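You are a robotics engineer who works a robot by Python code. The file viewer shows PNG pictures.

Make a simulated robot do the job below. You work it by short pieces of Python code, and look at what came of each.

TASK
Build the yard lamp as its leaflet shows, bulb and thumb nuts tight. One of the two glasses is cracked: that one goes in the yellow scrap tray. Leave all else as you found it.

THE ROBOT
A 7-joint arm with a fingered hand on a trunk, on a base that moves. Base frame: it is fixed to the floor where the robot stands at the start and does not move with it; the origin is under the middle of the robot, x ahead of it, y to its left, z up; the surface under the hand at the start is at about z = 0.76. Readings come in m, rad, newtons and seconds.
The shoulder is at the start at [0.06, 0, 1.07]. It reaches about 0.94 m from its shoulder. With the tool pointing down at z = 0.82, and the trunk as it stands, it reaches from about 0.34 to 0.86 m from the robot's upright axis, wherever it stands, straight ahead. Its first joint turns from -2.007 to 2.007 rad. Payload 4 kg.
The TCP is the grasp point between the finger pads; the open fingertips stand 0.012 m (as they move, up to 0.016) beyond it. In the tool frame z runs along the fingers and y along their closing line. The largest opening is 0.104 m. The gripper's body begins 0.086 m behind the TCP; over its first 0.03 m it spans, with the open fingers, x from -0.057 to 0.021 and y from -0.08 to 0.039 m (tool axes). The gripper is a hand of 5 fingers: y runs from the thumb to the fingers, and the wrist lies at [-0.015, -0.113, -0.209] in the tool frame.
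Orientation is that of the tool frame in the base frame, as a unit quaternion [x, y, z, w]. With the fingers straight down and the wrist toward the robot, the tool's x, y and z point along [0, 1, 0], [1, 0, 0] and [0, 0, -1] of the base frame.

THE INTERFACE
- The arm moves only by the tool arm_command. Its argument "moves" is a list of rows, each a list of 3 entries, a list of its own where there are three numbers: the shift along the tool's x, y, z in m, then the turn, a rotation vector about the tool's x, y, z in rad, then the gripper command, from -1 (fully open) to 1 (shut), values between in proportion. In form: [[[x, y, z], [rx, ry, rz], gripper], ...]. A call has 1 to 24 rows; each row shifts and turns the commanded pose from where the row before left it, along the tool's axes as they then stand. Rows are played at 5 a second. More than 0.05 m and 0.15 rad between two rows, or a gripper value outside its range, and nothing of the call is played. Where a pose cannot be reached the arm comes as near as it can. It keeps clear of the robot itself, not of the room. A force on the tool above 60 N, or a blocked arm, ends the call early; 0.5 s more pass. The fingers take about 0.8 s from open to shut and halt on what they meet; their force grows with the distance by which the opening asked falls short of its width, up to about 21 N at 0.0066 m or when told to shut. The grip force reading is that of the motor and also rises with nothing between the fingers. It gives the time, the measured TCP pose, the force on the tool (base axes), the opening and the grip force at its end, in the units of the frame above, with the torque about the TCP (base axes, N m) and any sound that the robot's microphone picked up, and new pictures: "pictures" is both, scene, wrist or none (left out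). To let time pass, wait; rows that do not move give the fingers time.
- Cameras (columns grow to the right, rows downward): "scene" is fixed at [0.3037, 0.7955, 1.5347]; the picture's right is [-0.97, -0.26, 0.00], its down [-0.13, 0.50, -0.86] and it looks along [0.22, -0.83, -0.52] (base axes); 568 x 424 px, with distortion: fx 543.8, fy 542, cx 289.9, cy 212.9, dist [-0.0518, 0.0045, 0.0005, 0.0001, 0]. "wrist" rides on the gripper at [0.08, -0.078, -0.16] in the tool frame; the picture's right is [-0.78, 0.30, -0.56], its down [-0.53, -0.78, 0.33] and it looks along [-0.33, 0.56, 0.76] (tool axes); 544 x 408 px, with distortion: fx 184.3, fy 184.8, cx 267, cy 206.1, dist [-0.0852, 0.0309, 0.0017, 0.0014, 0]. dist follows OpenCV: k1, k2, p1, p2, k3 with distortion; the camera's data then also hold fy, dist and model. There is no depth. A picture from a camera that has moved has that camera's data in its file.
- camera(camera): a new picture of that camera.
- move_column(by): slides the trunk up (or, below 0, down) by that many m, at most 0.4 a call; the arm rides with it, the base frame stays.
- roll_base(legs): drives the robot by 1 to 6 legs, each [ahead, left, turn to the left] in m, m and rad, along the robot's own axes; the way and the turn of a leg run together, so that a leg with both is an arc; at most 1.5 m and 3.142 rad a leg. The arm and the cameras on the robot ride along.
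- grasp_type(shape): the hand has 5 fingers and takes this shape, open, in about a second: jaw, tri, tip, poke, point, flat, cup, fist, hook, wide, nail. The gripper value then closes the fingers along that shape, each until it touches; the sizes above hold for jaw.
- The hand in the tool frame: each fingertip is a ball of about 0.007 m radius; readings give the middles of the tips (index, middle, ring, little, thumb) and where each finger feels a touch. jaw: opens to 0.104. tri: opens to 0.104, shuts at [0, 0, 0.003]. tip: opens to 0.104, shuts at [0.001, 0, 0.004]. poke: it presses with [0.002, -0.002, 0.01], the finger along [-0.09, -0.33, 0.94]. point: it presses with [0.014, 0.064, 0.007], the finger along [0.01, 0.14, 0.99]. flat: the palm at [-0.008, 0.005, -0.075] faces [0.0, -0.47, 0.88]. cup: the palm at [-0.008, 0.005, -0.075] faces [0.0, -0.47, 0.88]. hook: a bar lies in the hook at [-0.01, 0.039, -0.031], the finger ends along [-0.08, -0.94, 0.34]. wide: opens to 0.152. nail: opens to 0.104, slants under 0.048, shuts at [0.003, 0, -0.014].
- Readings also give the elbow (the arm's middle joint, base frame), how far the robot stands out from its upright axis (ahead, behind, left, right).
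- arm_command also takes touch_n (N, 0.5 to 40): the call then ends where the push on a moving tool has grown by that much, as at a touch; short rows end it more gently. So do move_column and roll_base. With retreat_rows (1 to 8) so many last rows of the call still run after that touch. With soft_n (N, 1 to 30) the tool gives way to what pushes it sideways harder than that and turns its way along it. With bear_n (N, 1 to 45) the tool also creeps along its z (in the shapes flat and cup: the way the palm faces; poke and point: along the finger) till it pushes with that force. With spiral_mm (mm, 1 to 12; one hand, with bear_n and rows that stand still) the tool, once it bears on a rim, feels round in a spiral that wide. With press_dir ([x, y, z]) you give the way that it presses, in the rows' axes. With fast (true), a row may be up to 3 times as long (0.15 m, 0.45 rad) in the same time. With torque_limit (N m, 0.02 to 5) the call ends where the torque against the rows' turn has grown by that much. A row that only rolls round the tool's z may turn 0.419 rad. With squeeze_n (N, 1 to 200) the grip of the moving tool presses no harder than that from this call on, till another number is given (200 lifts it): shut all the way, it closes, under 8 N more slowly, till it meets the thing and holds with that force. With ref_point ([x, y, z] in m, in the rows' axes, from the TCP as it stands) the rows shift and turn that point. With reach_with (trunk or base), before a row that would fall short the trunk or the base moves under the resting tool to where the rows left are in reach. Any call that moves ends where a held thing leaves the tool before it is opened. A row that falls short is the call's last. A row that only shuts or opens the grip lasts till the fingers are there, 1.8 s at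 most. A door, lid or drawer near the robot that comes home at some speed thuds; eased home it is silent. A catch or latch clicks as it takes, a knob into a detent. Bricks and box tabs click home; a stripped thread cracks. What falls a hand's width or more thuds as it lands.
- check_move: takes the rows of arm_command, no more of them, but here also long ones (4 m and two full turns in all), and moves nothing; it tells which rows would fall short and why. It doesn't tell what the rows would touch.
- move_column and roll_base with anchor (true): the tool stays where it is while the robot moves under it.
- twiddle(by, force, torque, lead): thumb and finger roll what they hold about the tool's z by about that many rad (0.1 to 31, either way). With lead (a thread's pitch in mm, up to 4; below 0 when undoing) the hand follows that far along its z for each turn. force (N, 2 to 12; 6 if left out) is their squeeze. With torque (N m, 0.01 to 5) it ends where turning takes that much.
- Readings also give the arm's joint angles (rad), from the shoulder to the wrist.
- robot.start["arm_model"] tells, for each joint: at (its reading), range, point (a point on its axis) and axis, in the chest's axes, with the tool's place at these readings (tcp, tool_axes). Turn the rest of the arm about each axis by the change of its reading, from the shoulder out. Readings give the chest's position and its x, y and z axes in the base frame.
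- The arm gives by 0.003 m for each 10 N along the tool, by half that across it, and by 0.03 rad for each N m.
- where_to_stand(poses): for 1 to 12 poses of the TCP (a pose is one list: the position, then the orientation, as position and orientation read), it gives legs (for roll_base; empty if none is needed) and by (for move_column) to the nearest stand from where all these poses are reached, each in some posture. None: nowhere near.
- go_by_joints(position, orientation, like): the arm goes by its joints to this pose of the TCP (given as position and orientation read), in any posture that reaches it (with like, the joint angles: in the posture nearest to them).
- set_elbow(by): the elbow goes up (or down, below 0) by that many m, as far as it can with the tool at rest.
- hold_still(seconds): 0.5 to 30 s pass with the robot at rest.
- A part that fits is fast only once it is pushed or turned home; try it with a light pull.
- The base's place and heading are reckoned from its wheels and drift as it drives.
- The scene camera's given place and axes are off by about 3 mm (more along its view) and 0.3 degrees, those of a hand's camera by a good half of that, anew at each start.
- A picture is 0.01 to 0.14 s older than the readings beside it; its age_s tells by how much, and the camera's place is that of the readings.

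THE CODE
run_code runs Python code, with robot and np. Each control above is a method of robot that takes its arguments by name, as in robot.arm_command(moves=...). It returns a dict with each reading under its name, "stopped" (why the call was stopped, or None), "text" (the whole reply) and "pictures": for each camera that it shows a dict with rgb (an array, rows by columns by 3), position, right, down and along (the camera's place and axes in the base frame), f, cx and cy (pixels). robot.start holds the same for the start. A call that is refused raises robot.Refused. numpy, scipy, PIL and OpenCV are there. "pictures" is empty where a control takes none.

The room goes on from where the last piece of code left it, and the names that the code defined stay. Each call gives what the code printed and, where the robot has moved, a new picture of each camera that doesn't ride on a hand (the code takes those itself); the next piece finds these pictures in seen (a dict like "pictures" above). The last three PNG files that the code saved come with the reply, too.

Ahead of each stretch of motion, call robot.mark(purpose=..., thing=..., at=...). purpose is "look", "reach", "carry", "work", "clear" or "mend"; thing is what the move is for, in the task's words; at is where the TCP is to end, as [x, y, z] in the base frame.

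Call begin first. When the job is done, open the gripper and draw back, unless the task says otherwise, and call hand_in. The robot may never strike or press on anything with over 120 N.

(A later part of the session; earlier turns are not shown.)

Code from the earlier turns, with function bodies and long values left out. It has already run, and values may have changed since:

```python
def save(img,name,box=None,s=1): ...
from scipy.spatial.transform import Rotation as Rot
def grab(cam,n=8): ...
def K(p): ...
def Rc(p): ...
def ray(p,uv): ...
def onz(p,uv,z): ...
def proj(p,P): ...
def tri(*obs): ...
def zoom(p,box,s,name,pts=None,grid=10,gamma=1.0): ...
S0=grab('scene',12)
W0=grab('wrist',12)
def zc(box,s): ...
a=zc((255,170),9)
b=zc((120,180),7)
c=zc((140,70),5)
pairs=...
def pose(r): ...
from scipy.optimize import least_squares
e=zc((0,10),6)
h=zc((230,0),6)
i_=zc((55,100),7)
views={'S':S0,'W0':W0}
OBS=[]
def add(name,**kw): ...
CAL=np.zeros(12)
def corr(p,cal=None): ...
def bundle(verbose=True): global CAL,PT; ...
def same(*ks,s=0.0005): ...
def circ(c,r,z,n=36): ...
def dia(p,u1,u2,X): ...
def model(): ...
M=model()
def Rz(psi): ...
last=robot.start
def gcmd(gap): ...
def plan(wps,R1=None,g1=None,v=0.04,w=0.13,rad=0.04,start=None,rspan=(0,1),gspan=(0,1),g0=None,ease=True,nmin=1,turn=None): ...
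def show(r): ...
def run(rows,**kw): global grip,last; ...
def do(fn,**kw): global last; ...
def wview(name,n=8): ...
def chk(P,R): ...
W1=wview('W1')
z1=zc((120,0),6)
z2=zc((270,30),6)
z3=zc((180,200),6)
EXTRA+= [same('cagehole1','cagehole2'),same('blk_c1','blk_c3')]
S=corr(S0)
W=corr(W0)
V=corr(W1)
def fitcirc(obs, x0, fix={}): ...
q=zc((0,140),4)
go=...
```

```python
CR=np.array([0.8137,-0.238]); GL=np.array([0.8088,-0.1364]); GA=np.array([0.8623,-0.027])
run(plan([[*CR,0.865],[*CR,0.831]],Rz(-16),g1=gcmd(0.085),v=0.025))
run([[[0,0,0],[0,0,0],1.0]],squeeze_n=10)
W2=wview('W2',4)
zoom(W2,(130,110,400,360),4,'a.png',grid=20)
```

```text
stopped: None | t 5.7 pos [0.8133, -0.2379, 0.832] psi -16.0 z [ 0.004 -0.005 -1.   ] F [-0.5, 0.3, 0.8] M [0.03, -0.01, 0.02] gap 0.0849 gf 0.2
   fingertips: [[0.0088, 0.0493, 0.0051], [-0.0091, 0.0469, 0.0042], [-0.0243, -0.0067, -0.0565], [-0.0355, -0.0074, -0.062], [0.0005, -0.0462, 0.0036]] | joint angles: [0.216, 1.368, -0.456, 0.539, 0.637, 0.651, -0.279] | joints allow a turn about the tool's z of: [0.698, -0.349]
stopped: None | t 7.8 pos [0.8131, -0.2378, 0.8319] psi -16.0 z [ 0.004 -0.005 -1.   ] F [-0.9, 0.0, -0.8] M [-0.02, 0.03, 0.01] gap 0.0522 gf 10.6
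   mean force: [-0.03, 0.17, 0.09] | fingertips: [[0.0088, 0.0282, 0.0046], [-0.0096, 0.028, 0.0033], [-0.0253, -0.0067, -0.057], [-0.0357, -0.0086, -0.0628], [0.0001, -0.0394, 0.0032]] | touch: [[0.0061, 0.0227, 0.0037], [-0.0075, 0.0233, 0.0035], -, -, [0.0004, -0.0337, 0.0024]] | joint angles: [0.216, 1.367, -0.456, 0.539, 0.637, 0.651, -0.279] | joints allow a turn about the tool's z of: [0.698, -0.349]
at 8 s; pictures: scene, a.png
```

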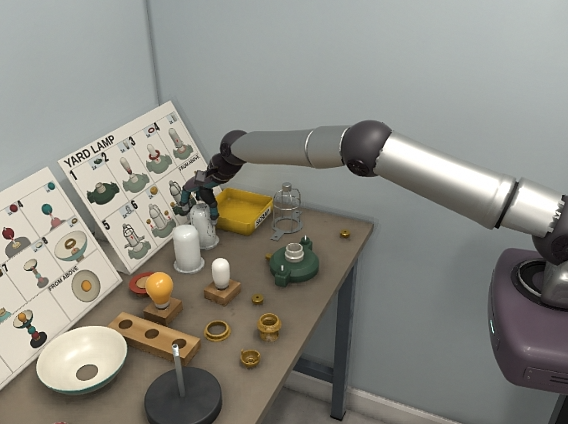

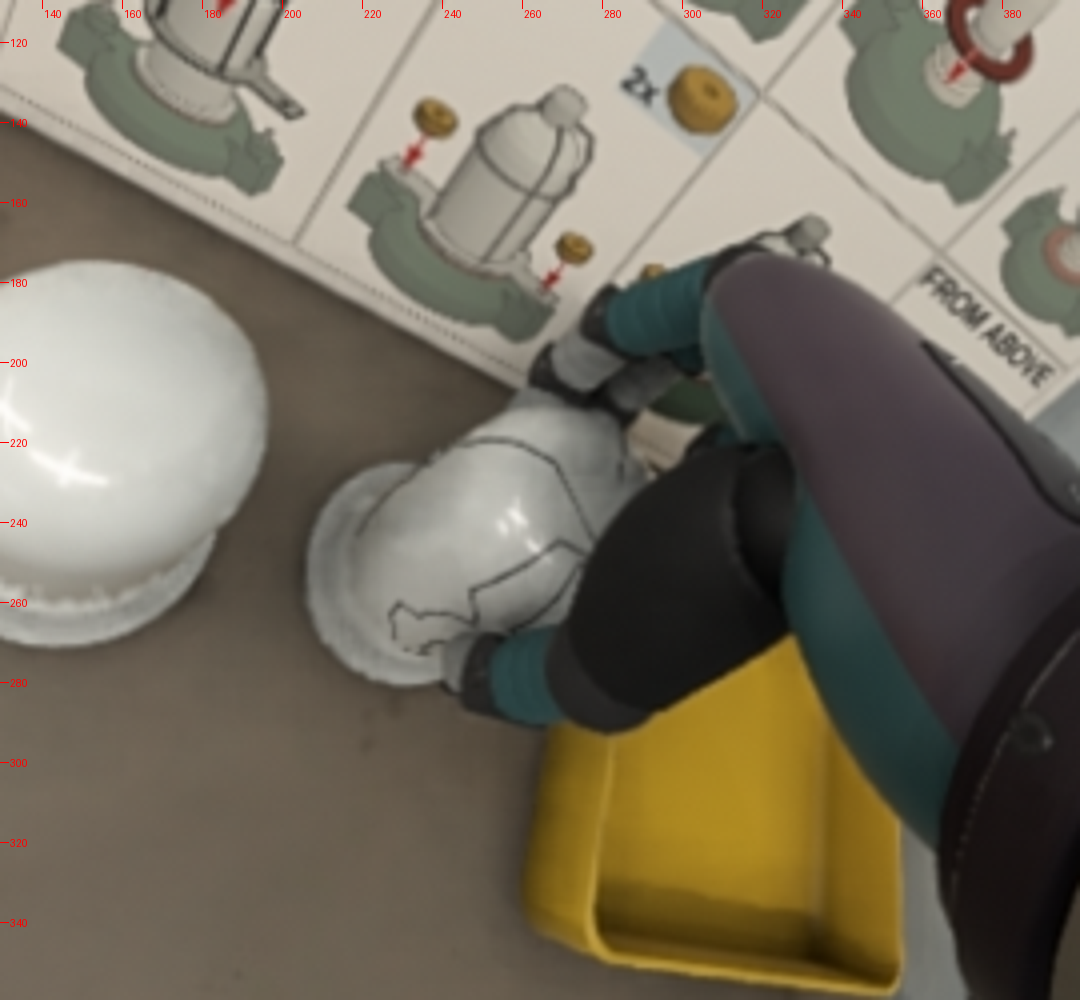

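```python
q=zc((130,110),4)
V2=corr(W2)
cf2=fitcirc([(V2,[q(306,580),q(320,510),q(365,470),q(405,462),q(325,645),q(400,687)])],[.813,-.235,.7625,.036],{2:.7625,3:.036})
gf2=fitcirc([(V2,[q(5,643),q(60,648),q(130,634),q(190,590),q(216,535)])],[.808,-.135,.7625,.036],{2:.7625,3:.036})
P,R=pose(last); print(R.T@(np.r_[cf2[:2],P[2]]-P))
print(last.keys()); print(last['touch'])
```

```text
[ 0.8111 -0.2362  0.7625  0.036 ] rms px 0.45
[ 0.8081 -0.1376  0.7625  0.036 ] rms px 0.23
[ 1.00751114e-03 -2.37292315e-03 -1.50029814e-05]
dict_keys(['stopped', 'text', 't', 'position', 'orientation', 'wrist_force', 'mean force', 'moment', 'finger_gap', 'gripper_force', 'shape', 'fingertips', 'touch', 'joint angles', 'elbow', "joints allow a turn about the tool's z of", 'trunk travel left (down, up)', 'robot x, y, heading', 'stands out', 'chest position', 'chest axes', 'pictures'])
[[0.0061, 0.0227, 0.0037], [-0.0075, 0.0233, 0.0035], None, None, [0.0004, -0.0337, 0.0024]]
at 8 s; pictures: none, as the robot has not moved
```

```python
T=np.array([0.768,-0.368])
robot.mark(purpose='carry',thing='cracked glass',at=[*T,0.835])
P,R=pose(last)
rows=plan([[P[0],P[1],0.895],[*T,0.895],[*T,0.846]],Rz(-25),v=0.03,rad=0.022)
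ck=robot.check_move(moves=rows+[[[0,0,0.015],[0,0,0],1]])['text']; print(ck)
if ck.startswith('every row'):
    run(rows)
    run(plan([[*T,0.828]],Rz(-25),v=0.003,ease=False),touch_n=2.5)
    W3=wview('W3',4); zoom(W3,(130,110,400,408),3,'a.png',grid=20)
```

```text
every row is in reach
fingertips at the last pose, as now bent (base frame): [[0.797, -0.373, 0.826], [0.789, -0.389, 0.826], [0.751, -0.389, 0.887], [0.745, -0.399, 0.893], [0.732, -0.353, 0.827]]
stopped: None | t 10.4 pos [0.7673, -0.3667, 0.8451] psi -25.1 z [ 0.002 -0.003 -1.   ] F [-0.1, 0.5, -2.1] M [-0.01, 0.01, -0.02] gap 0.0486 gf 9.4
   fingertips: [[0.0088, 0.0282, 0.0046], [-0.0082, 0.027, 0.0032], [-0.0257, -0.0044, -0.066], [-0.0371, -0.0064, -0.0702], [-0.0002, -0.0379, 0.0025]] | touch: [[0.0076, 0.0219, 0.0038], [-0.0079, 0.023, 0.0039], -, -, [0.0005, -0.0347, 0.0027]] | joint angles: [0.398, 1.386, -0.494, 0.466, 0.668, 0.709, -0.274] | joints allow a turn about the tool's z of: [0.698, -0.349]
stopped: stopped in row 5: the force on the tool changed by as much as was asked; the commanded pose now lies on the row's line, as far along as the tool got | t 12.0 pos [0.769, -0.3697, 0.836] psi -25.0 z [-0.002  0.006 -1.   ] F [0.3, -0.1, -1.3] M [-0.03, -0.04, 0.0] gap 0.0487 gf 10.6
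   fingertips: [[0.0088, 0.0282, 0.0046], [-0.0082, 0.027, 0.0032], [-0.0257, -0.0044, -0.066], [-0.0371, -0.0064, -0.0702], [-0.0002, -0.0379, 0.0025]] | touch: [[0.0074, 0.023, 0.005], [-0.0069, 0.0219, 0.0045], -, -, [-0.0005, -0.034, 0.0033]] | joint angles: [0.417, 1.424, -0.494, 0.405, 0.663, 0.73, -0.257] | joints allow a turn about the tool's z of: [0.698, -0.175] | stopped in row 5: the force on the tool changed by as much as was asked; the commanded pose now lies on the row's line, as far along as the tool got
at 12 s; pictures: scene, a.png
```

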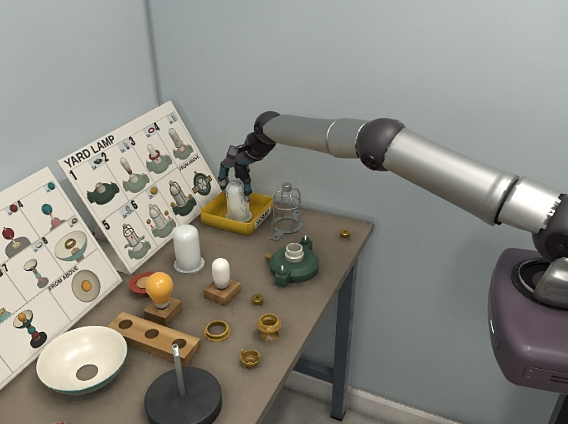

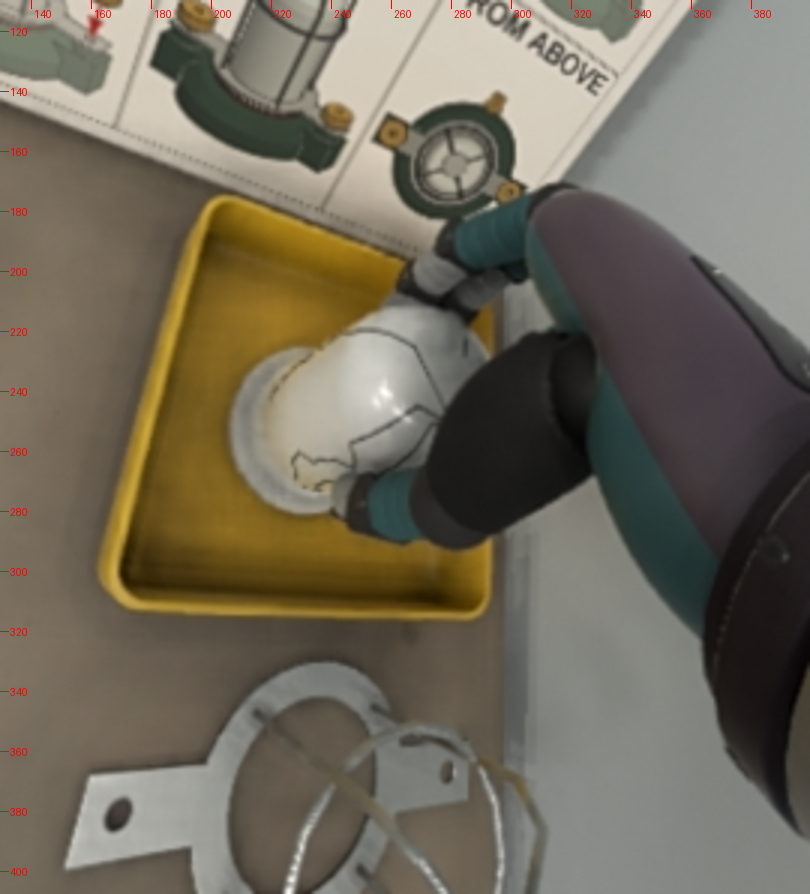

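```python
q=zc((130,110),3)
S=corr(S0);W=corr(W0)
print(tri((S,pairs['bulb_dome'][0]),(W,pairs['bulb_dome'][1])))
BU=np.array([0.692,-0.056])
robot.mark(purpose='clear',thing='cracked glass',at=[*T,0.895])
P,R=pose(last)
run([[[0,0,0.001],[0,0,0],gcmd(0.06)],[[0,0,0],[0,0,0],gcmd(0.085)],[[0,0,0],[0,0,0],gcmd(0.085)]])
robot.mark(purpose='reach',thing='bulb',at=[*BU,0.835])
run(plan([[P[0],P[1],0.91],[BU[0],BU[1]-0.03,0.91],[*BU,0.885]],Rz(-5),rspan=(0.2,1),rad=0.025))
do(robot.grasp_type,shape='tip')
W4=wview('W4'); S4=grab('scene',6)
P,R=pose(last); tips=P+np.array(last['fingertips'])@R.T
zoom(W4,(0,0,544,408),2,'a.png',grid=50)
zoom(S4,(170,140,330,310),6,'b.png',pts=proj(corr(S4),tips))
zoom(W3,(140,320,330,408),6,'c.png')
```

```text
(array([ 0.6924, -0.056 ,  0.8375]), [0.0, 0.0])
stopped: None | t 13.7 pos [0.7682, -0.3715, 0.835] psi -25.0 z [-0.002  0.006 -1.   ] F [1.3, 0.2, 0.2] M [0.04, -0.02, 0.01] gap 0.0861 gf 0.1
   mean force: [0.06, 0.25, -0.1] | fingertips: [[0.0089, 0.0497, 0.0046], [-0.0085, 0.0485, 0.004], [-0.0249, -0.0073, -0.0563], [-0.0369, -0.0078, -0.0627], [0.0003, -0.0504, 0.0031]] | joint angles: [0.417, 1.426, -0.494, 0.405, 0.663, 0.73, -0.257] | joints allow a turn about the tool's z of: [0.698, -0.175]
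stopped: None | t 17.2 pos [0.6919, -0.0542, 0.8842] psi -4.9 z [-0.001  0.004 -1.   ] F [0.8, 0.3, -0.5] M [0.02, 0.01, -0.01] gap 0.0861 gf 0.1
   fingertips: [[0.0089, 0.0497, 0.0046], [-0.0085, 0.0485, 0.004], [-0.0248, -0.0073, -0.0553], [-0.0361, -0.0091, -0.0609], [0.0003, -0.0504, 0.0031]] | joint angles: [-0.056, 0.806, -0.258, 1.468, 0.654, 0.286, -0.553] | joints allow a turn about the tool's z of: [2.094, -1.92]
stopped: None | t 18.1 pos [0.6916, -0.0543, 0.8837] psi -4.9 z [-0.001  0.004 -1.   ] F [0.2, 0.8, 0.5] M [-0.05, -0.03, 0.0] gap 0.0969 gf 0.2
   fingertips: [[0.0009, 0.0564, 0.0029], [-0.0095, -0.0028, -0.045], [-0.0248, -0.0073, -0.0553], [-0.0361, -0.0091, -0.0609], [-0.0006, -0.0587, 0.0021]] | joint angles: [-0.054, 0.806, -0.258, 1.466, 0.654, 0.288, -0.553]
at 18 s; pictures: scene, a.png, b.png, c.png
```

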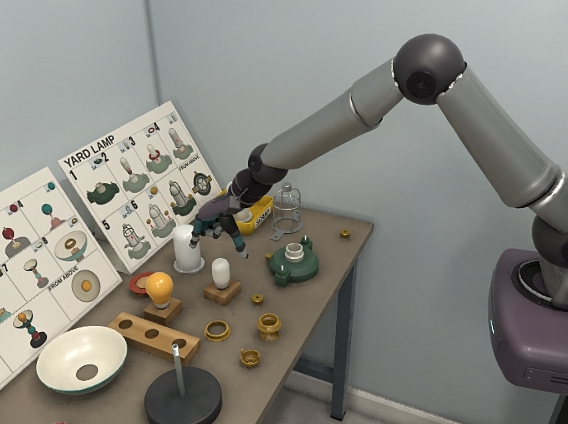

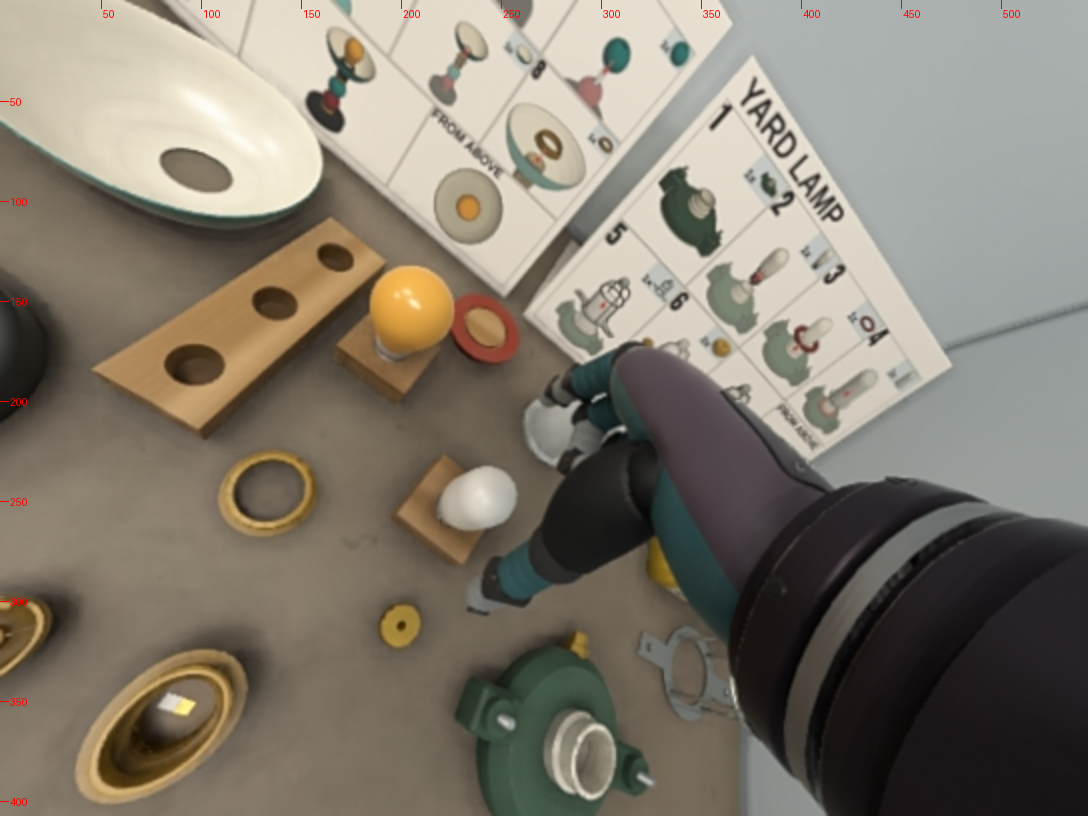

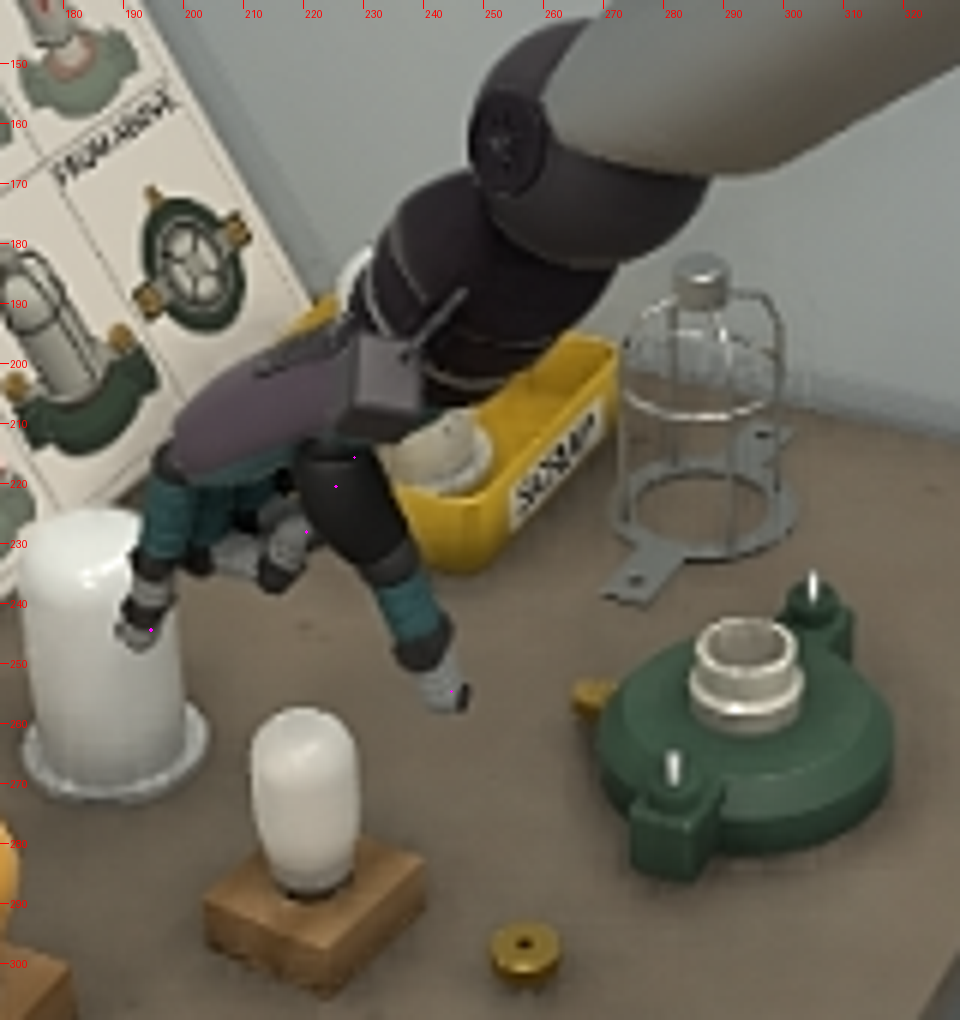

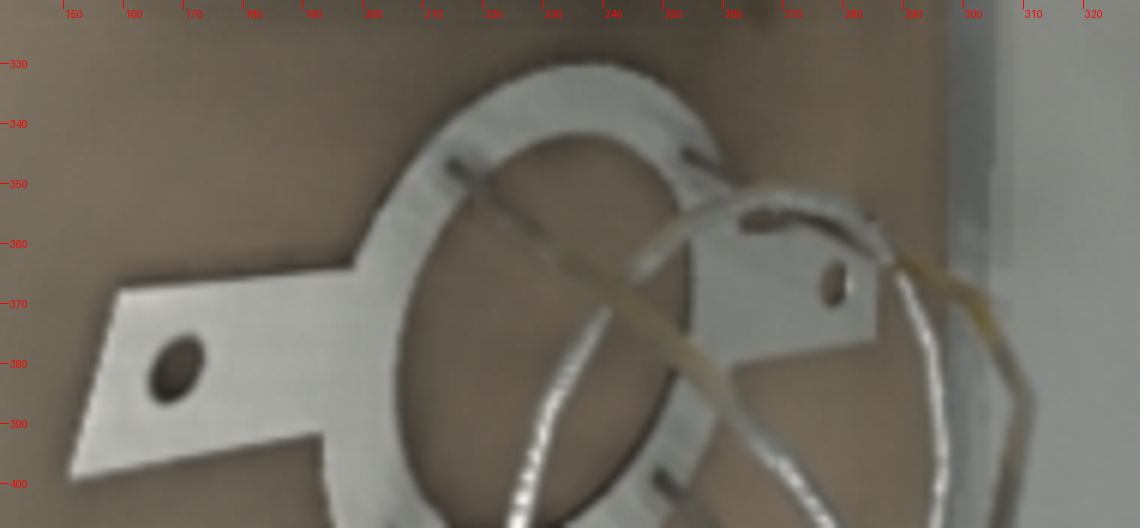

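```python
zoom(W4,(170,210,290,340),8,'a.png')
zoom(W4,(220,305,380,408),7,'b.png')
zoom(W4,(30,95,280,280),5,'c.png')
```

```text
at 18 s; pictures: a.png, b.png, c.png
```

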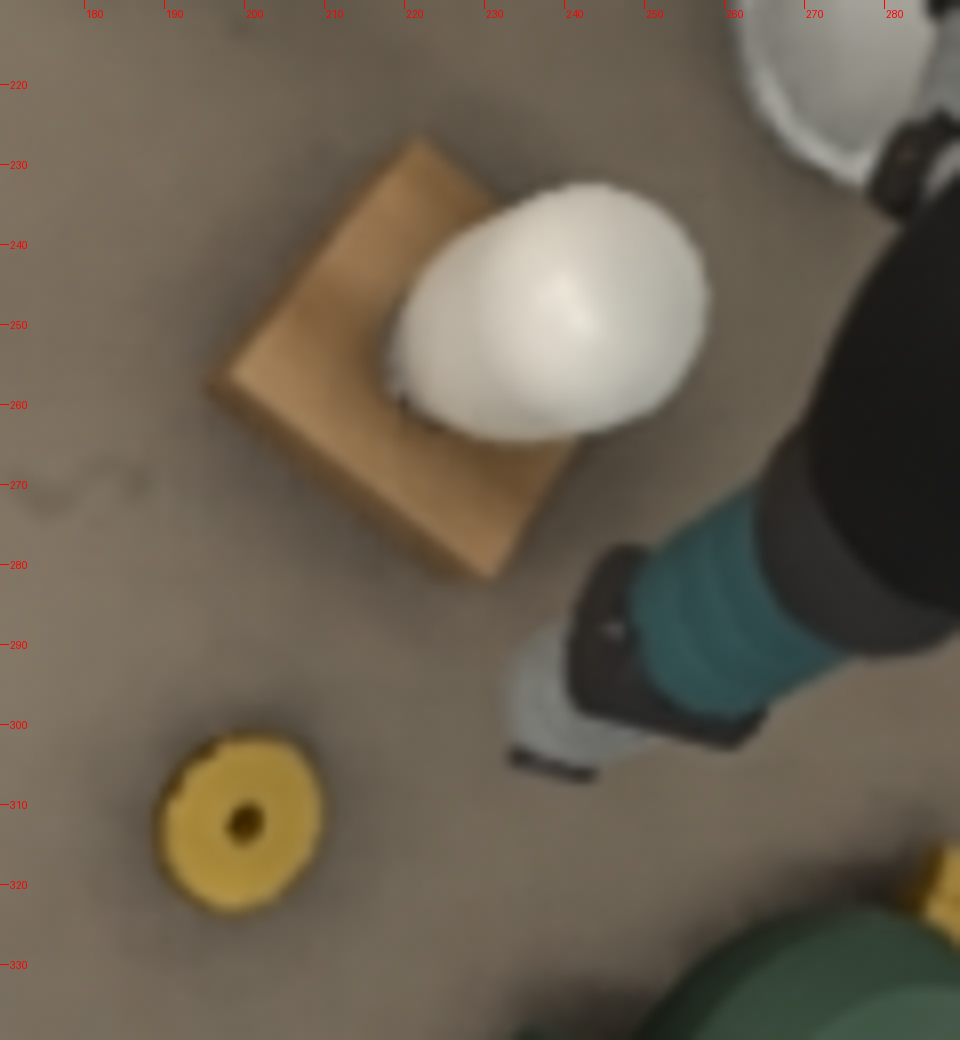

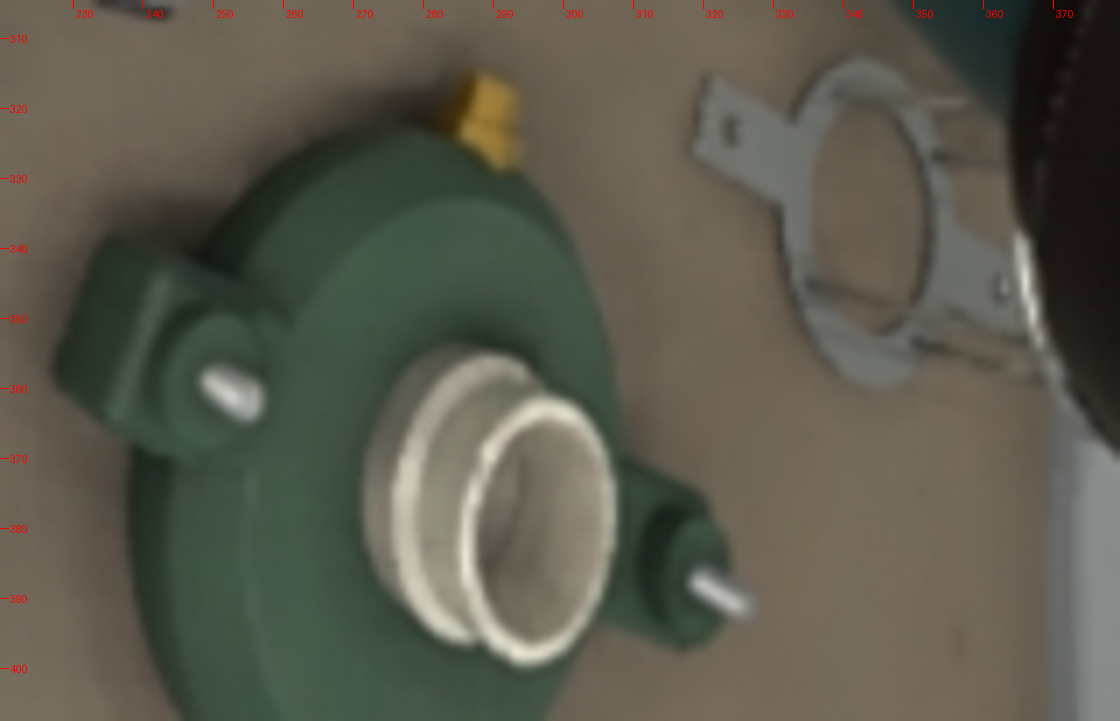

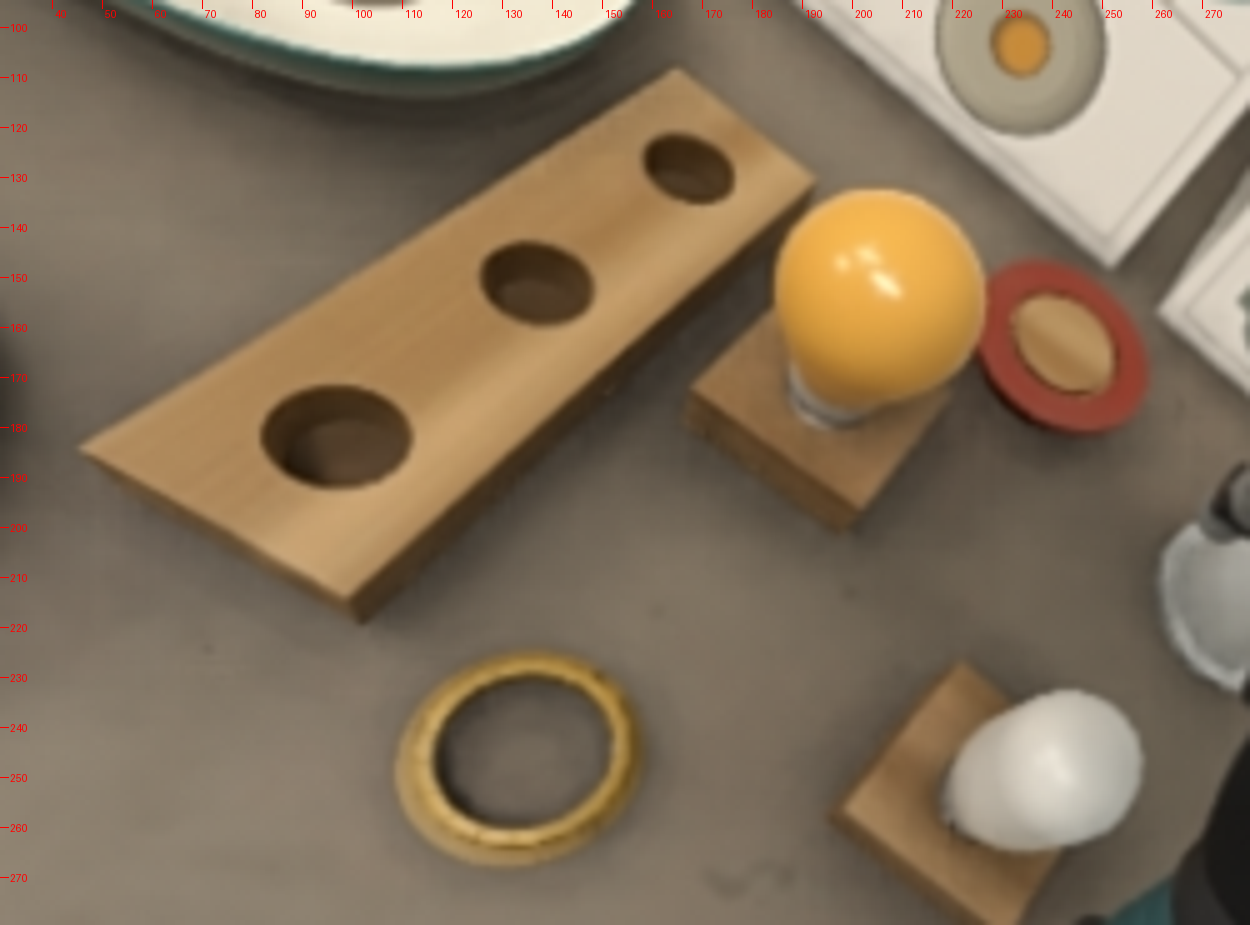

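```python
q1=zc((170,210),8); q2=zc((220,305),7); q3=zc((30,95),5); q4=zc((140,320),6)
add('nut1',W4=q1(245,823)); add('blk_c1',W4=q1(228,375)); add('blk_c2',W4=q1(490,580)); add('blk_c4',W4=q1(420,136),S=b(588,772))
add('stud1_top',W4=q2(248,404)); add('stud1_bot',W4=q2(213,383)); add('stud2_top',W4=q2(742,606)); add('stud2_bot',W4=q2(699,580)); add('sock_top',W4=q2(540,526))
add('cagehole1',W4=q2(733,130),W3=q4(178,368)); add('cagehole2',W4=q2(1004,288),W3=q4(836,284))
add('rack_h1',W4=q3(338,436)); add('rack_h2',W4=q3(538,283)); add('rack_h3',W4=q3(689,168)); add('rack_c1',W4=q3(349,599)); add('rack_c2',W4=q3(78,448))
add('bring',W4=q3(525,750)); add('blk2_c1',W4=q3(691,390)); add('blk2_c2',W4=q3(858,510)); add('leaf_bl',W4=q3(1157,312))
OBS[:]=[o for o in OBS if not (o[0]=='leaf_x1' and o[1]=='S')]
bundle()
S=corr(S0);W=corr(W0);V4=corr(W4)
print('block centre',(PT['blk_c2']+PT['blk_c4'])/2,(PT['blk_c1']+PT['blk_c3'])/2)
print(tri((S,pairs['bulb_dome'][0]),(W,pairs['bulb_dome'][1]),(V4,q1(587,305))))
sk=fitcirc([(V4,[q2(*u) for u in [(467,570),(478,475),(510,420),(548,403),(595,440),(610,510),(595,600),(560,648),(525,657),(485,632)]]),(W,[zc((140,70),6)(*u) for u in [(520,778),(584,845),(525,908),(460,835)]]),(S,[a(355,660),a(425,697),a(355,737),a(286,699)])],[.566,-.192,.818,.018])
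```

```text
cal [-0.0049  0.0004 -0.0142  0.0053  0.0024  0.0011 -0.0017  0.0004 -0.0032
 -0.0033 -0.0038 -0.0047] cost 45.2
blk2_c1 [0.7684 0.0737 0.7811]
blk2_c2 [0.7587 0.0149 0.781 ]
blk_c1 [ 0.6744 -0.0168  0.7818]
blk_c2 [ 0.6576 -0.0737  0.7819]
blk_c2b [ 0.6585 -0.0746  0.7624]
blk_c3 [ 0.7148 -0.09    0.7815]
blk_c4 [ 0.7301 -0.0336  0.7781]
bring [0.6615 0.061  0.7688]
bsock [0.556  0.0415 0.8008]
cagehole1 [ 0.6424 -0.2971  0.7637]
cagehole2 [ 0.6197 -0.4268  0.7639]
leaf_ar [ 0.9472 -0.1225  0.8217]
leaf_bl [ 0.9217 -0.0593  0.7672]
leaf_gask [ 1.0035 -0.3746  0.9873]
leaf_n1 [ 0.9387 -0.1909  0.8252]
leaf_n2 [ 0.9001 -0.383   0.8169]
leaf_n3 [ 0.8881 -0.4585  0.8172]
leaf_n4 [ 0.9217 -0.2529  0.8175]
leaf_n5 [ 0.9028 -0.3564  0.8117]
leaf_nut [ 0.9547 -0.2629  0.8726]
leaf_tr [ 1.0011 -0.4975  1.0268]
leaf_x1 [ 0.973  -0.178   0.8859]
leaf_x2 [ 0.9581 -0.2779  0.884 ]
leaf_x3 [ 0.943  -0.3783  0.8834]
nut1 [ 0.6109 -0.0486  0.7729]
nut2 [ 0.4744 -0.3517  0.7729]
rack_c1 [0.6765 0.1087 0.7818]
rack_c2 [0.6852 0.1641 0.7817]
rack_h1 [0.7105 0.1326 0.7818]
rack_h2 [0.7743 0.1224 0.7819]
rack_h3 [0.8383 0.1122 0.7819]
sock_top [ 0.5651 -0.1879  0.8184]
stud1_bot [ 0.5753 -0.1227  0.799 ]
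stud1_top [ 0.5757 -0.1224  0.8122]
stud2_bot [ 0.5544 -0.2525  0.7992]
stud2_top [ 0.5546 -0.2521  0.8122]
tcorner [ 0.4119 -0.4297  0.7607]
[('tcorner', 'S', array([-0.92, -0.46])), ('leaf_x2', 'S', array([0.13, 1.29])), ('stud2_top', 'W0', array([-0.81,  0.22])), ('bring', 'W0', array([ 0.75, -0.1 ])), ('blk_c3', 'W0', array([ 1.54, -0.26])), ('cagehole1', 'W1', array([0.39, 1.59]))]
block centre [ 0.69381981 -0.05368501  0.77997163] [ 0.69461587 -0.05338617  0.78161892]
(array([ 0.6925, -0.0522,  0.838 ]), [0.0003, 0.0005, 0.0006])
[ 0.5651 -0.1885  0.8175  0.0183] rms px 0.24
at 18 s; pictures: none, as the robot has not moved
```

```python
VD={}
def corr(p,cal=None,vd=None):
    cal=CAL if cal is None else cal
    q=dict(p); M=Rc(p); pos=np.array(p['position'],float)
    if 'tp' in p: t,w=cal[6:9],cal[9:12]
    else: t,w=cal[0:3],cal[3:6]
    pos=pos+M.T@t; M=Rot.from_rotvec(w).as_matrix()@M
    if vd is not None:
        Pt=p['tp'][0]; D=Rot.from_rotvec(vd[3:]).as_matrix(); pos=Pt+vd[:3]+D@(pos-Pt); M=M@D.T
    q['position']=pos; q['right'],q['down'],q['along']=M
    return q
def cv(name): return corr(views[name],None,VD.get(name))
def bundle(verbose=True,sv=(0.0008,0.002)):
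    global CAL,PT,VD
    names=sorted({o[0] for o in OBS if sum(1 for o2 in OBS if o2[0]==o[0])>1})
    X0=[tri(*[(corr(views[v]),uv) for n,v,uv in OBS if n==k])[0] for k in names]
    ob=[o for o in OBS if o[0] in names]
    vs=sorted({o[1] for o in ob}); ws=[v for v in vs if 'tp' in views[v]]; nw=len(ws)*6
    def res(x,split=False):
        cal=x[:12]; vd=dict(zip(ws,x[12:12+nw].reshape(-1,6))); X=dict(zip(names,x[12+nw:].reshape(-1,3))); out=[];per=[]
        for v in vs:
            q=corr(views[v],cal,vd.get(v)); oo=[o for o in ob if o[1]==v]
            r=proj(q,[X[o[0]] for o in oo])-np.array([o[2] for o in oo])
            rr_=r.ravel()/0.35; out.append(np.sign(rr_)*np.sqrt(2*(np.sqrt(1+rr_**2)-1)+1e-12)); per+=[(o[0],v,rr.round(2)) for o,rr in zip(oo,r)]
        if split: return per
        out.append(cal/np.array([.003,.003,.005,.005,.005,.005,.0017,.0017,.0028,.003,.003,.003]))
        for v in ws: out.append(vd[v]/np.repeat(sv,3))
        for fn in EXTRA: out.append(np.atleast_1d(fn(X,cal)))
        return np.concatenate(out)
    s=least_squares(res,np.concatenate([CAL,np.zeros(nw),np.ravel(X0)]),x_scale=0.001,max_nfev=40)
    CAL=s.x[:12]; VD=dict(zip(ws,s.x[12:12+nw].reshape(-1,6))); PT=dict(zip(names,s.x[12+nw:].reshape(-1,3)))
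    print('cal',CAL.round(4),'cost',round(s.cost,1))
    for v in ws: print(v,VD[v].round(4))
    for k in names:
        if verbose and not k.startswith(('leaf','rack','blk2','br','bs')): print(k,PT[k].round(4))
    print([p for p in res(s.x,True) if np.abs(p[2]).max()>0.7])
bundle()
print(tri((cv('S'),pairs['bulb_dome'][0]),(cv('W0'),pairs['bulb_dome'][1]),(cv('W4'),q1(587,305))))
print(onz(corr(W4),q1(587,305),0.838))
```

```text
cal [-0.0028  0.0006 -0.0045  0.0046  0.0038  0.0028 -0.0002  0.0011 -0.0013
 -0.0013 -0.0015 -0.0017] cost 43.5
W0 [ 0.0002  0.0002  0.0006 -0.0003 -0.0014 -0.0014]
W1 [-0.0006 -0.0003  0.0003  0.0007  0.0009  0.0007]
W3 [ 0.0009  0.0004 -0.0005  0.0001 -0.0008 -0.0009]
W4 [-0.0006 -0.0005 -0.0004 -0.0005 -0.0002  0.0013]
blk_c1 [ 0.6733 -0.0192  0.7825]
blk_c2 [ 0.6567 -0.0758  0.7826]
blk_c2b [ 0.6575 -0.0768  0.7632]
blk_c3 [ 0.7134 -0.0927  0.7823]
blk_c4 [ 0.7284 -0.0356  0.779 ]
cagehole1 [ 0.6427 -0.2989  0.7638]
cagehole2 [ 0.6202 -0.428   0.764 ]
nut1 [ 0.6103 -0.051   0.7736]
nut2 [ 0.4748 -0.353   0.7737]
sock_top [ 0.5653 -0.1898  0.8185]
stud1_bot [ 0.5752 -0.1248  0.7993]
stud1_top [ 0.5757 -0.1246  0.8124]
stud2_bot [ 0.5547 -0.2542  0.7995]
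stud2_top [ 0.555  -0.2539  0.8124]
tcorner [ 0.4125 -0.4308  0.7617]
[('leaf_x2', 'S', array([0.13, 1.23])), ('bring', 'W0', array([ 0.72, -0.06])), ('blk_c3', 'W0', array([ 1.78, -0.09]))]
(array([ 0.6914, -0.0544,  0.8382]), [0.0002, 0.0003, 0.0004])
[ 0.69233433 -0.05456028  0.838     ]
at 18 s; pictures: none, as the robot has not moved
```

```python
BU=np.array([0.692,-0.0545])
tgt=np.r_[BU,0.838]+0.002*Rz(-5)[:,1]
run(plan([tgt],Rz(-5),g1=gcmd(0.052),v=0.018))
print(tgt)
W5=wview('W5',4); S5=grab('scene',6)
P,R=pose(last); tips=P+np.array(last['fingertips'])@R.T
zoom(W5,(190,170,330,310),6,'a.png',pts=proj(corr(W5),np.vstack([tips,circ(BU,.0185,.838)])))
zoom(S5,(185,220,265,310),10,'b.png',pts=proj(corr(S5),tips))
```

```text
stopped: None | t 19.8 pos [0.6957, -0.0556, 0.8387] psi -4.8 z [-0.    -0.008 -1.   ] F [0.5, 0.7, 0.3] M [0.04, -0.02, 0.04] gap 0.0482 gf 0.0
   fingertips: [[0.0003, 0.0304, 0.0033], [-0.0087, -0.0035, -0.0488], [-0.0252, -0.0065, -0.0555], [-0.0359, -0.0086, -0.0625], [-0.0008, -0.0319, 0.0034]] | joint angles: [-0.005, 0.89, -0.183, 1.45, 0.665, 0.197, -0.593] | joints allow a turn about the tool's z of: [2.094, -1.92]
[ 0.69399239 -0.05467431  0.838     ]
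at 20 s; pictures: scene, a.png, b.png
```

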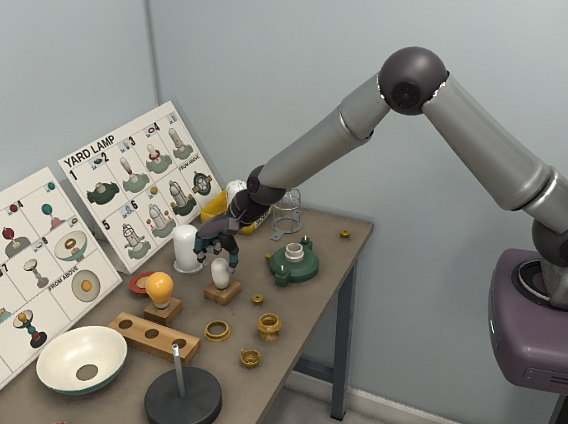

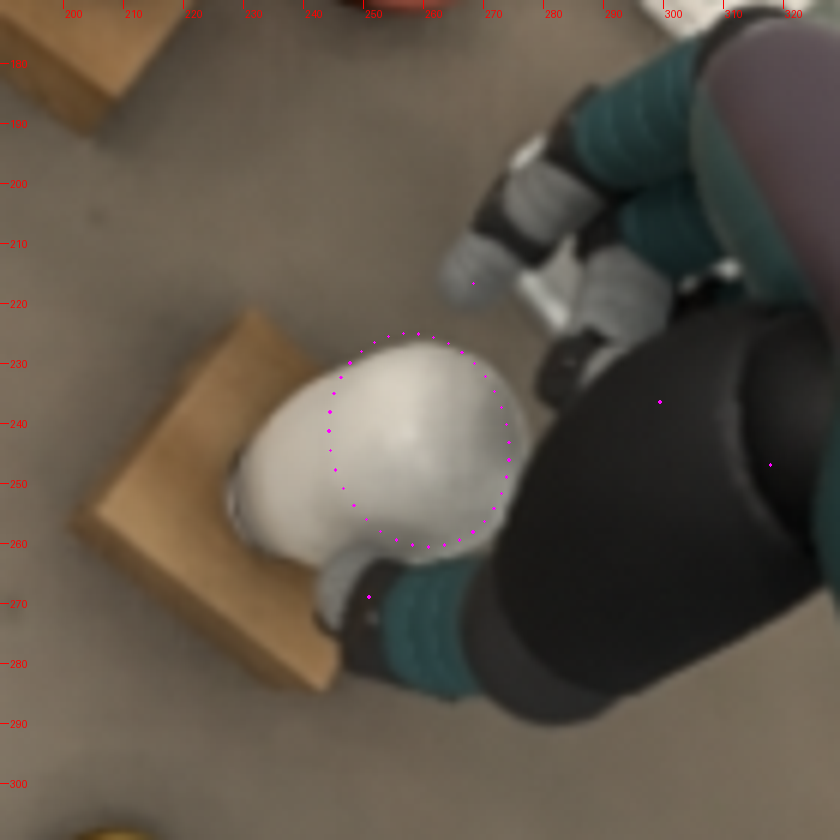

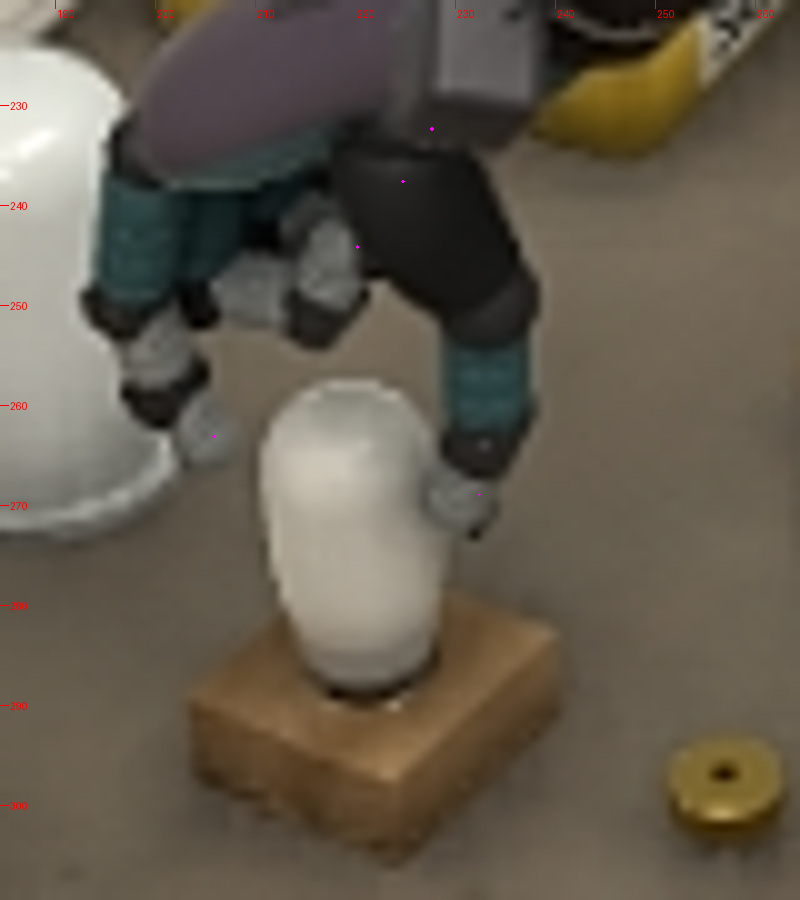

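```python
q=zc((190,170),6)
V5=corr(W5)
def fitsphere(p,pts,r=None,z=None):
    D=np.array([ray(p,u)[1] for u in pts]); o=np.array(p['position'])
    def res(x):
        X=np.array([x[0],x[1],z]); return (np.linalg.norm(np.cross(D,X-o),axis=1)-(r if r else x[2]))*1000
    m=D.mean(0); X0=o+m*(z-o[2])/m[2]
    s=least_squares(res,[X0[0],X0[1]]+([] if r else [0.018]),x_scale=.001); print(s.x.round(4),s.fun.round(2)); return np.array([s.x[0],s.x[1],z])
X=fitsphere(V5,[q(370,354),q(420,342),q(480,358),q(515,395),q(528,440),q(470,557),q(430,565)],z=0.838)
print(R.T@(X-P))
for k,u in dict(blk_c1=q(95,512),blk_c2=q(325,692),blk_c4=q(255,310)).items(): print(k,onz(V5,u,0.7825).round(4),PT[k].round(4))
```

```text
[ 0.6892 -0.0547  0.019 ] [-0.01 -0.08  0.19  0.09 -0.31  0.36 -0.23]
[ 0.00039457 -0.00655626  0.00069436]
blk_c1 [ 0.6719 -0.0191  0.7825] [ 0.6733 -0.0192  0.7825]
blk_c2 [ 0.6555 -0.0772  0.7825] [ 0.6567 -0.0758  0.7826]
blk_c4 [ 0.725  -0.0352  0.7825] [ 0.7284 -0.0356  0.779 ]
at 20 s; pictures: none, as the robot has not moved
```

```python
run([[[0.0005,-0.0042,0.0007],[0,0,0],gcmd(0.046)],[[0,0,0],[0,0,0],gcmd(0.046)],[[0,0,0],[0,0,0],1.0]],squeeze_n=9)
W6=wview('W6',4); S6=grab('scene',6)
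P,R=pose(last); tips=P+np.array(last['fingertips'])@R.T
zoom(W6,(190,170,330,310),6,'a.png',pts=proj(corr(W6),np.vstack([tips])))
zoom(S6,(185,220,265,310),10,'b.png',pts=proj(corr(S6),tips))
```

```text
stopped: None | t 21.9 pos [0.691, -0.0545, 0.8385] psi -4.8 z [-0.002 -0.01  -1.   ] F [0.1, -0.4, -0.2] M [0.0, 0.02, 0.0] gap 0.0329 gf 9.0
   mean force: [-0.23, 0.07, 0.05] | fingertips: [[-0.0002, 0.0218, 0.0047], [-0.0091, -0.0044, -0.0502], [-0.0244, -0.0071, -0.0575], [-0.0358, -0.0078, -0.0649], [-0.0006, -0.0228, 0.0016]] | touch: [[0.0, 0.0168, 0.0042], -, -, -, [0.0004, -0.0185, 0.0033]] | joint angles: [0.0, 0.88, -0.169, 1.475, 0.665, 0.182, -0.602] | joints allow a turn about the tool's z of: [2.094, -1.92]
at 22 s; pictures: scene, a.png, b.png
```

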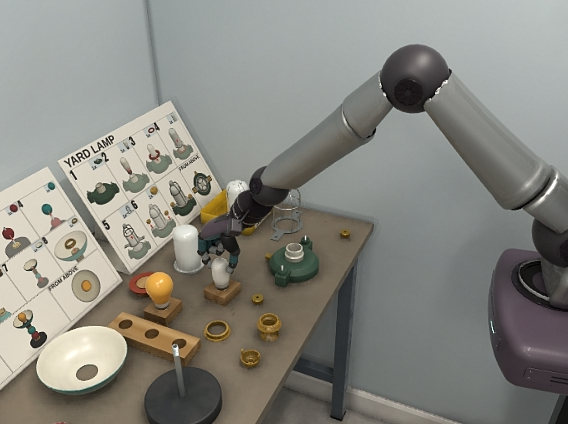

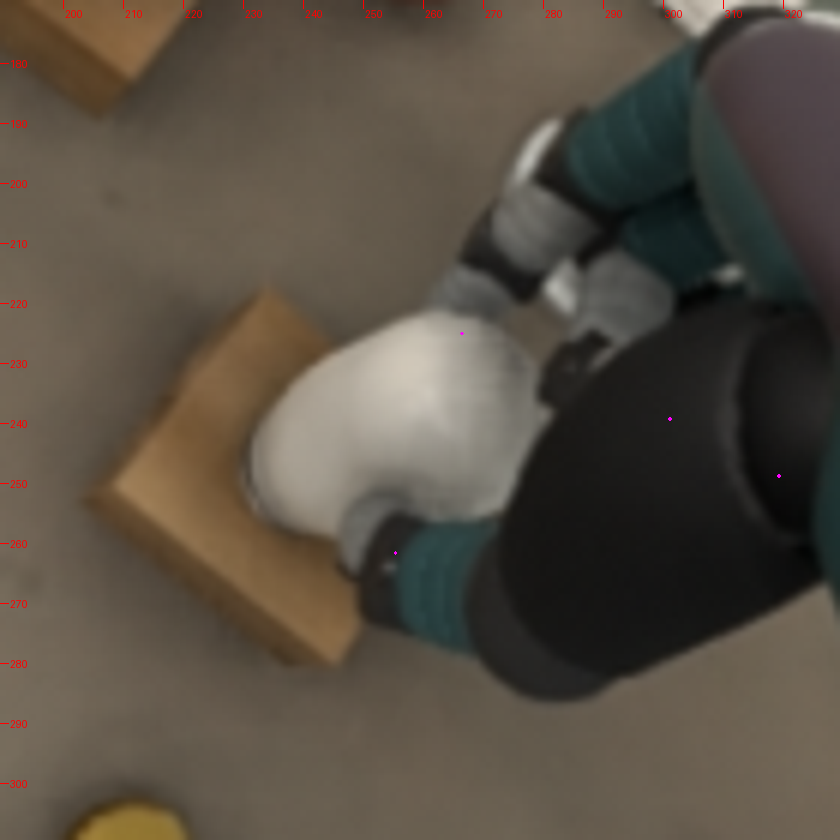

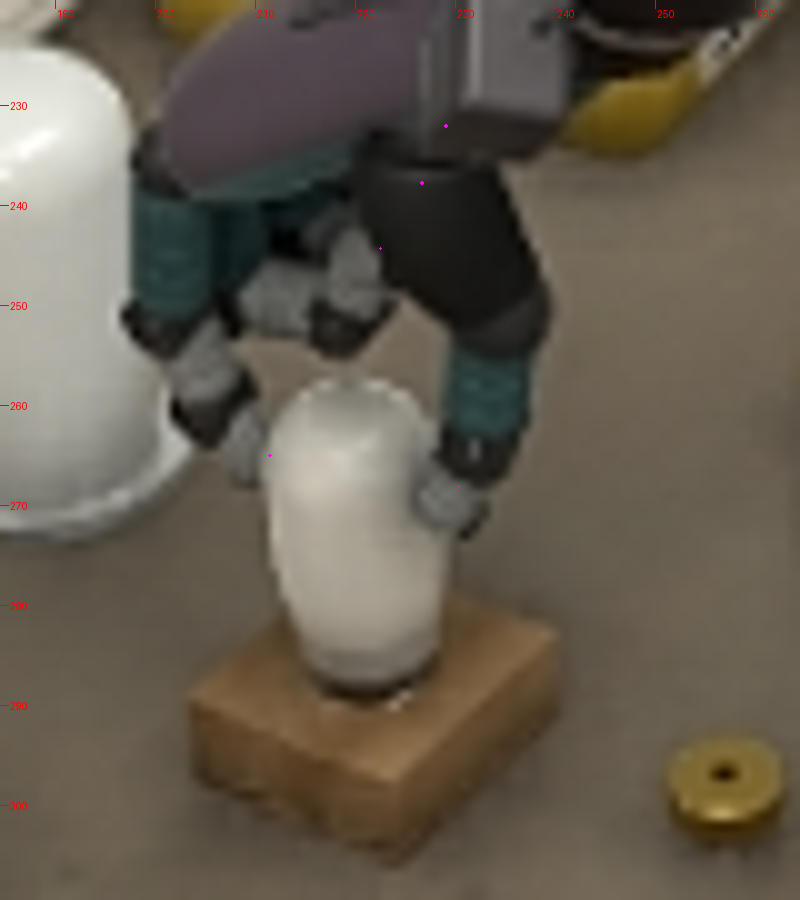

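```python
BC=np.array([0.5648,-0.1895])
robot.mark(purpose='carry',thing='bulb',at=[*BC,0.88])
P,R=pose(last)
tgt=np.r_[BC,0.902]+0.0007*Rz(-10)[:,1]
run(plan([[P[0],P[1],0.862]],v=0.012,ease=False)+plan([[P[0],P[1],0.92],[tgt[0],tgt[1],0.92],tgt],Rz(-10),v=0.03,rad=0.025,start=(np.array([P[0],P[1],0.862]),R)))
W7=wview('W7'); S7=grab('scene',8)
P,R=pose(last); tips=P+np.array(last['fingertips'])@R.T
ax=np.array([P+R@np.array([0,-0.0007,z]) for z in np.arange(-0.015,0.09,0.01)])
zoom(W7,(170,190,310,310),8,'a.png',pts=proj(corr(W7),np.vstack([ax,circ(BC,.0183,.818)])))
zoom(S7,(260,180,330,280),11,'b.png',pts=proj(corr(S7),np.vstack([ax,circ(BC,.0183,.818)])))
```

```text
stopped: None | t 24.9 pos [0.5656, -0.1899, 0.9002] psi -10.5 z [ 0.001  0.006 -1.   ] F [-0.1, 0.6, -0.5] M [-0.04, -0.01, 0.0] gap 0.0325 gf 9.2
   fingertips: [[0.0006, 0.0217, 0.0045], [-0.0093, -0.0033, -0.0573], [-0.0249, -0.0042, -0.0659], [-0.0372, -0.0062, -0.0712], [-0.0006, -0.0228, 0.0016]] | touch: [[-0.0008, 0.0174, 0.0043], -, -, -, [0.0011, -0.0183, 0.0028]] | joint angles: [0.492, 0.572, 0.059, 1.81, 0.787, 0.188, -1.004] | joints allow a turn about the tool's z of: [3.316, -3.142]
at 25 s; pictures: scene, a.png, b.png
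```

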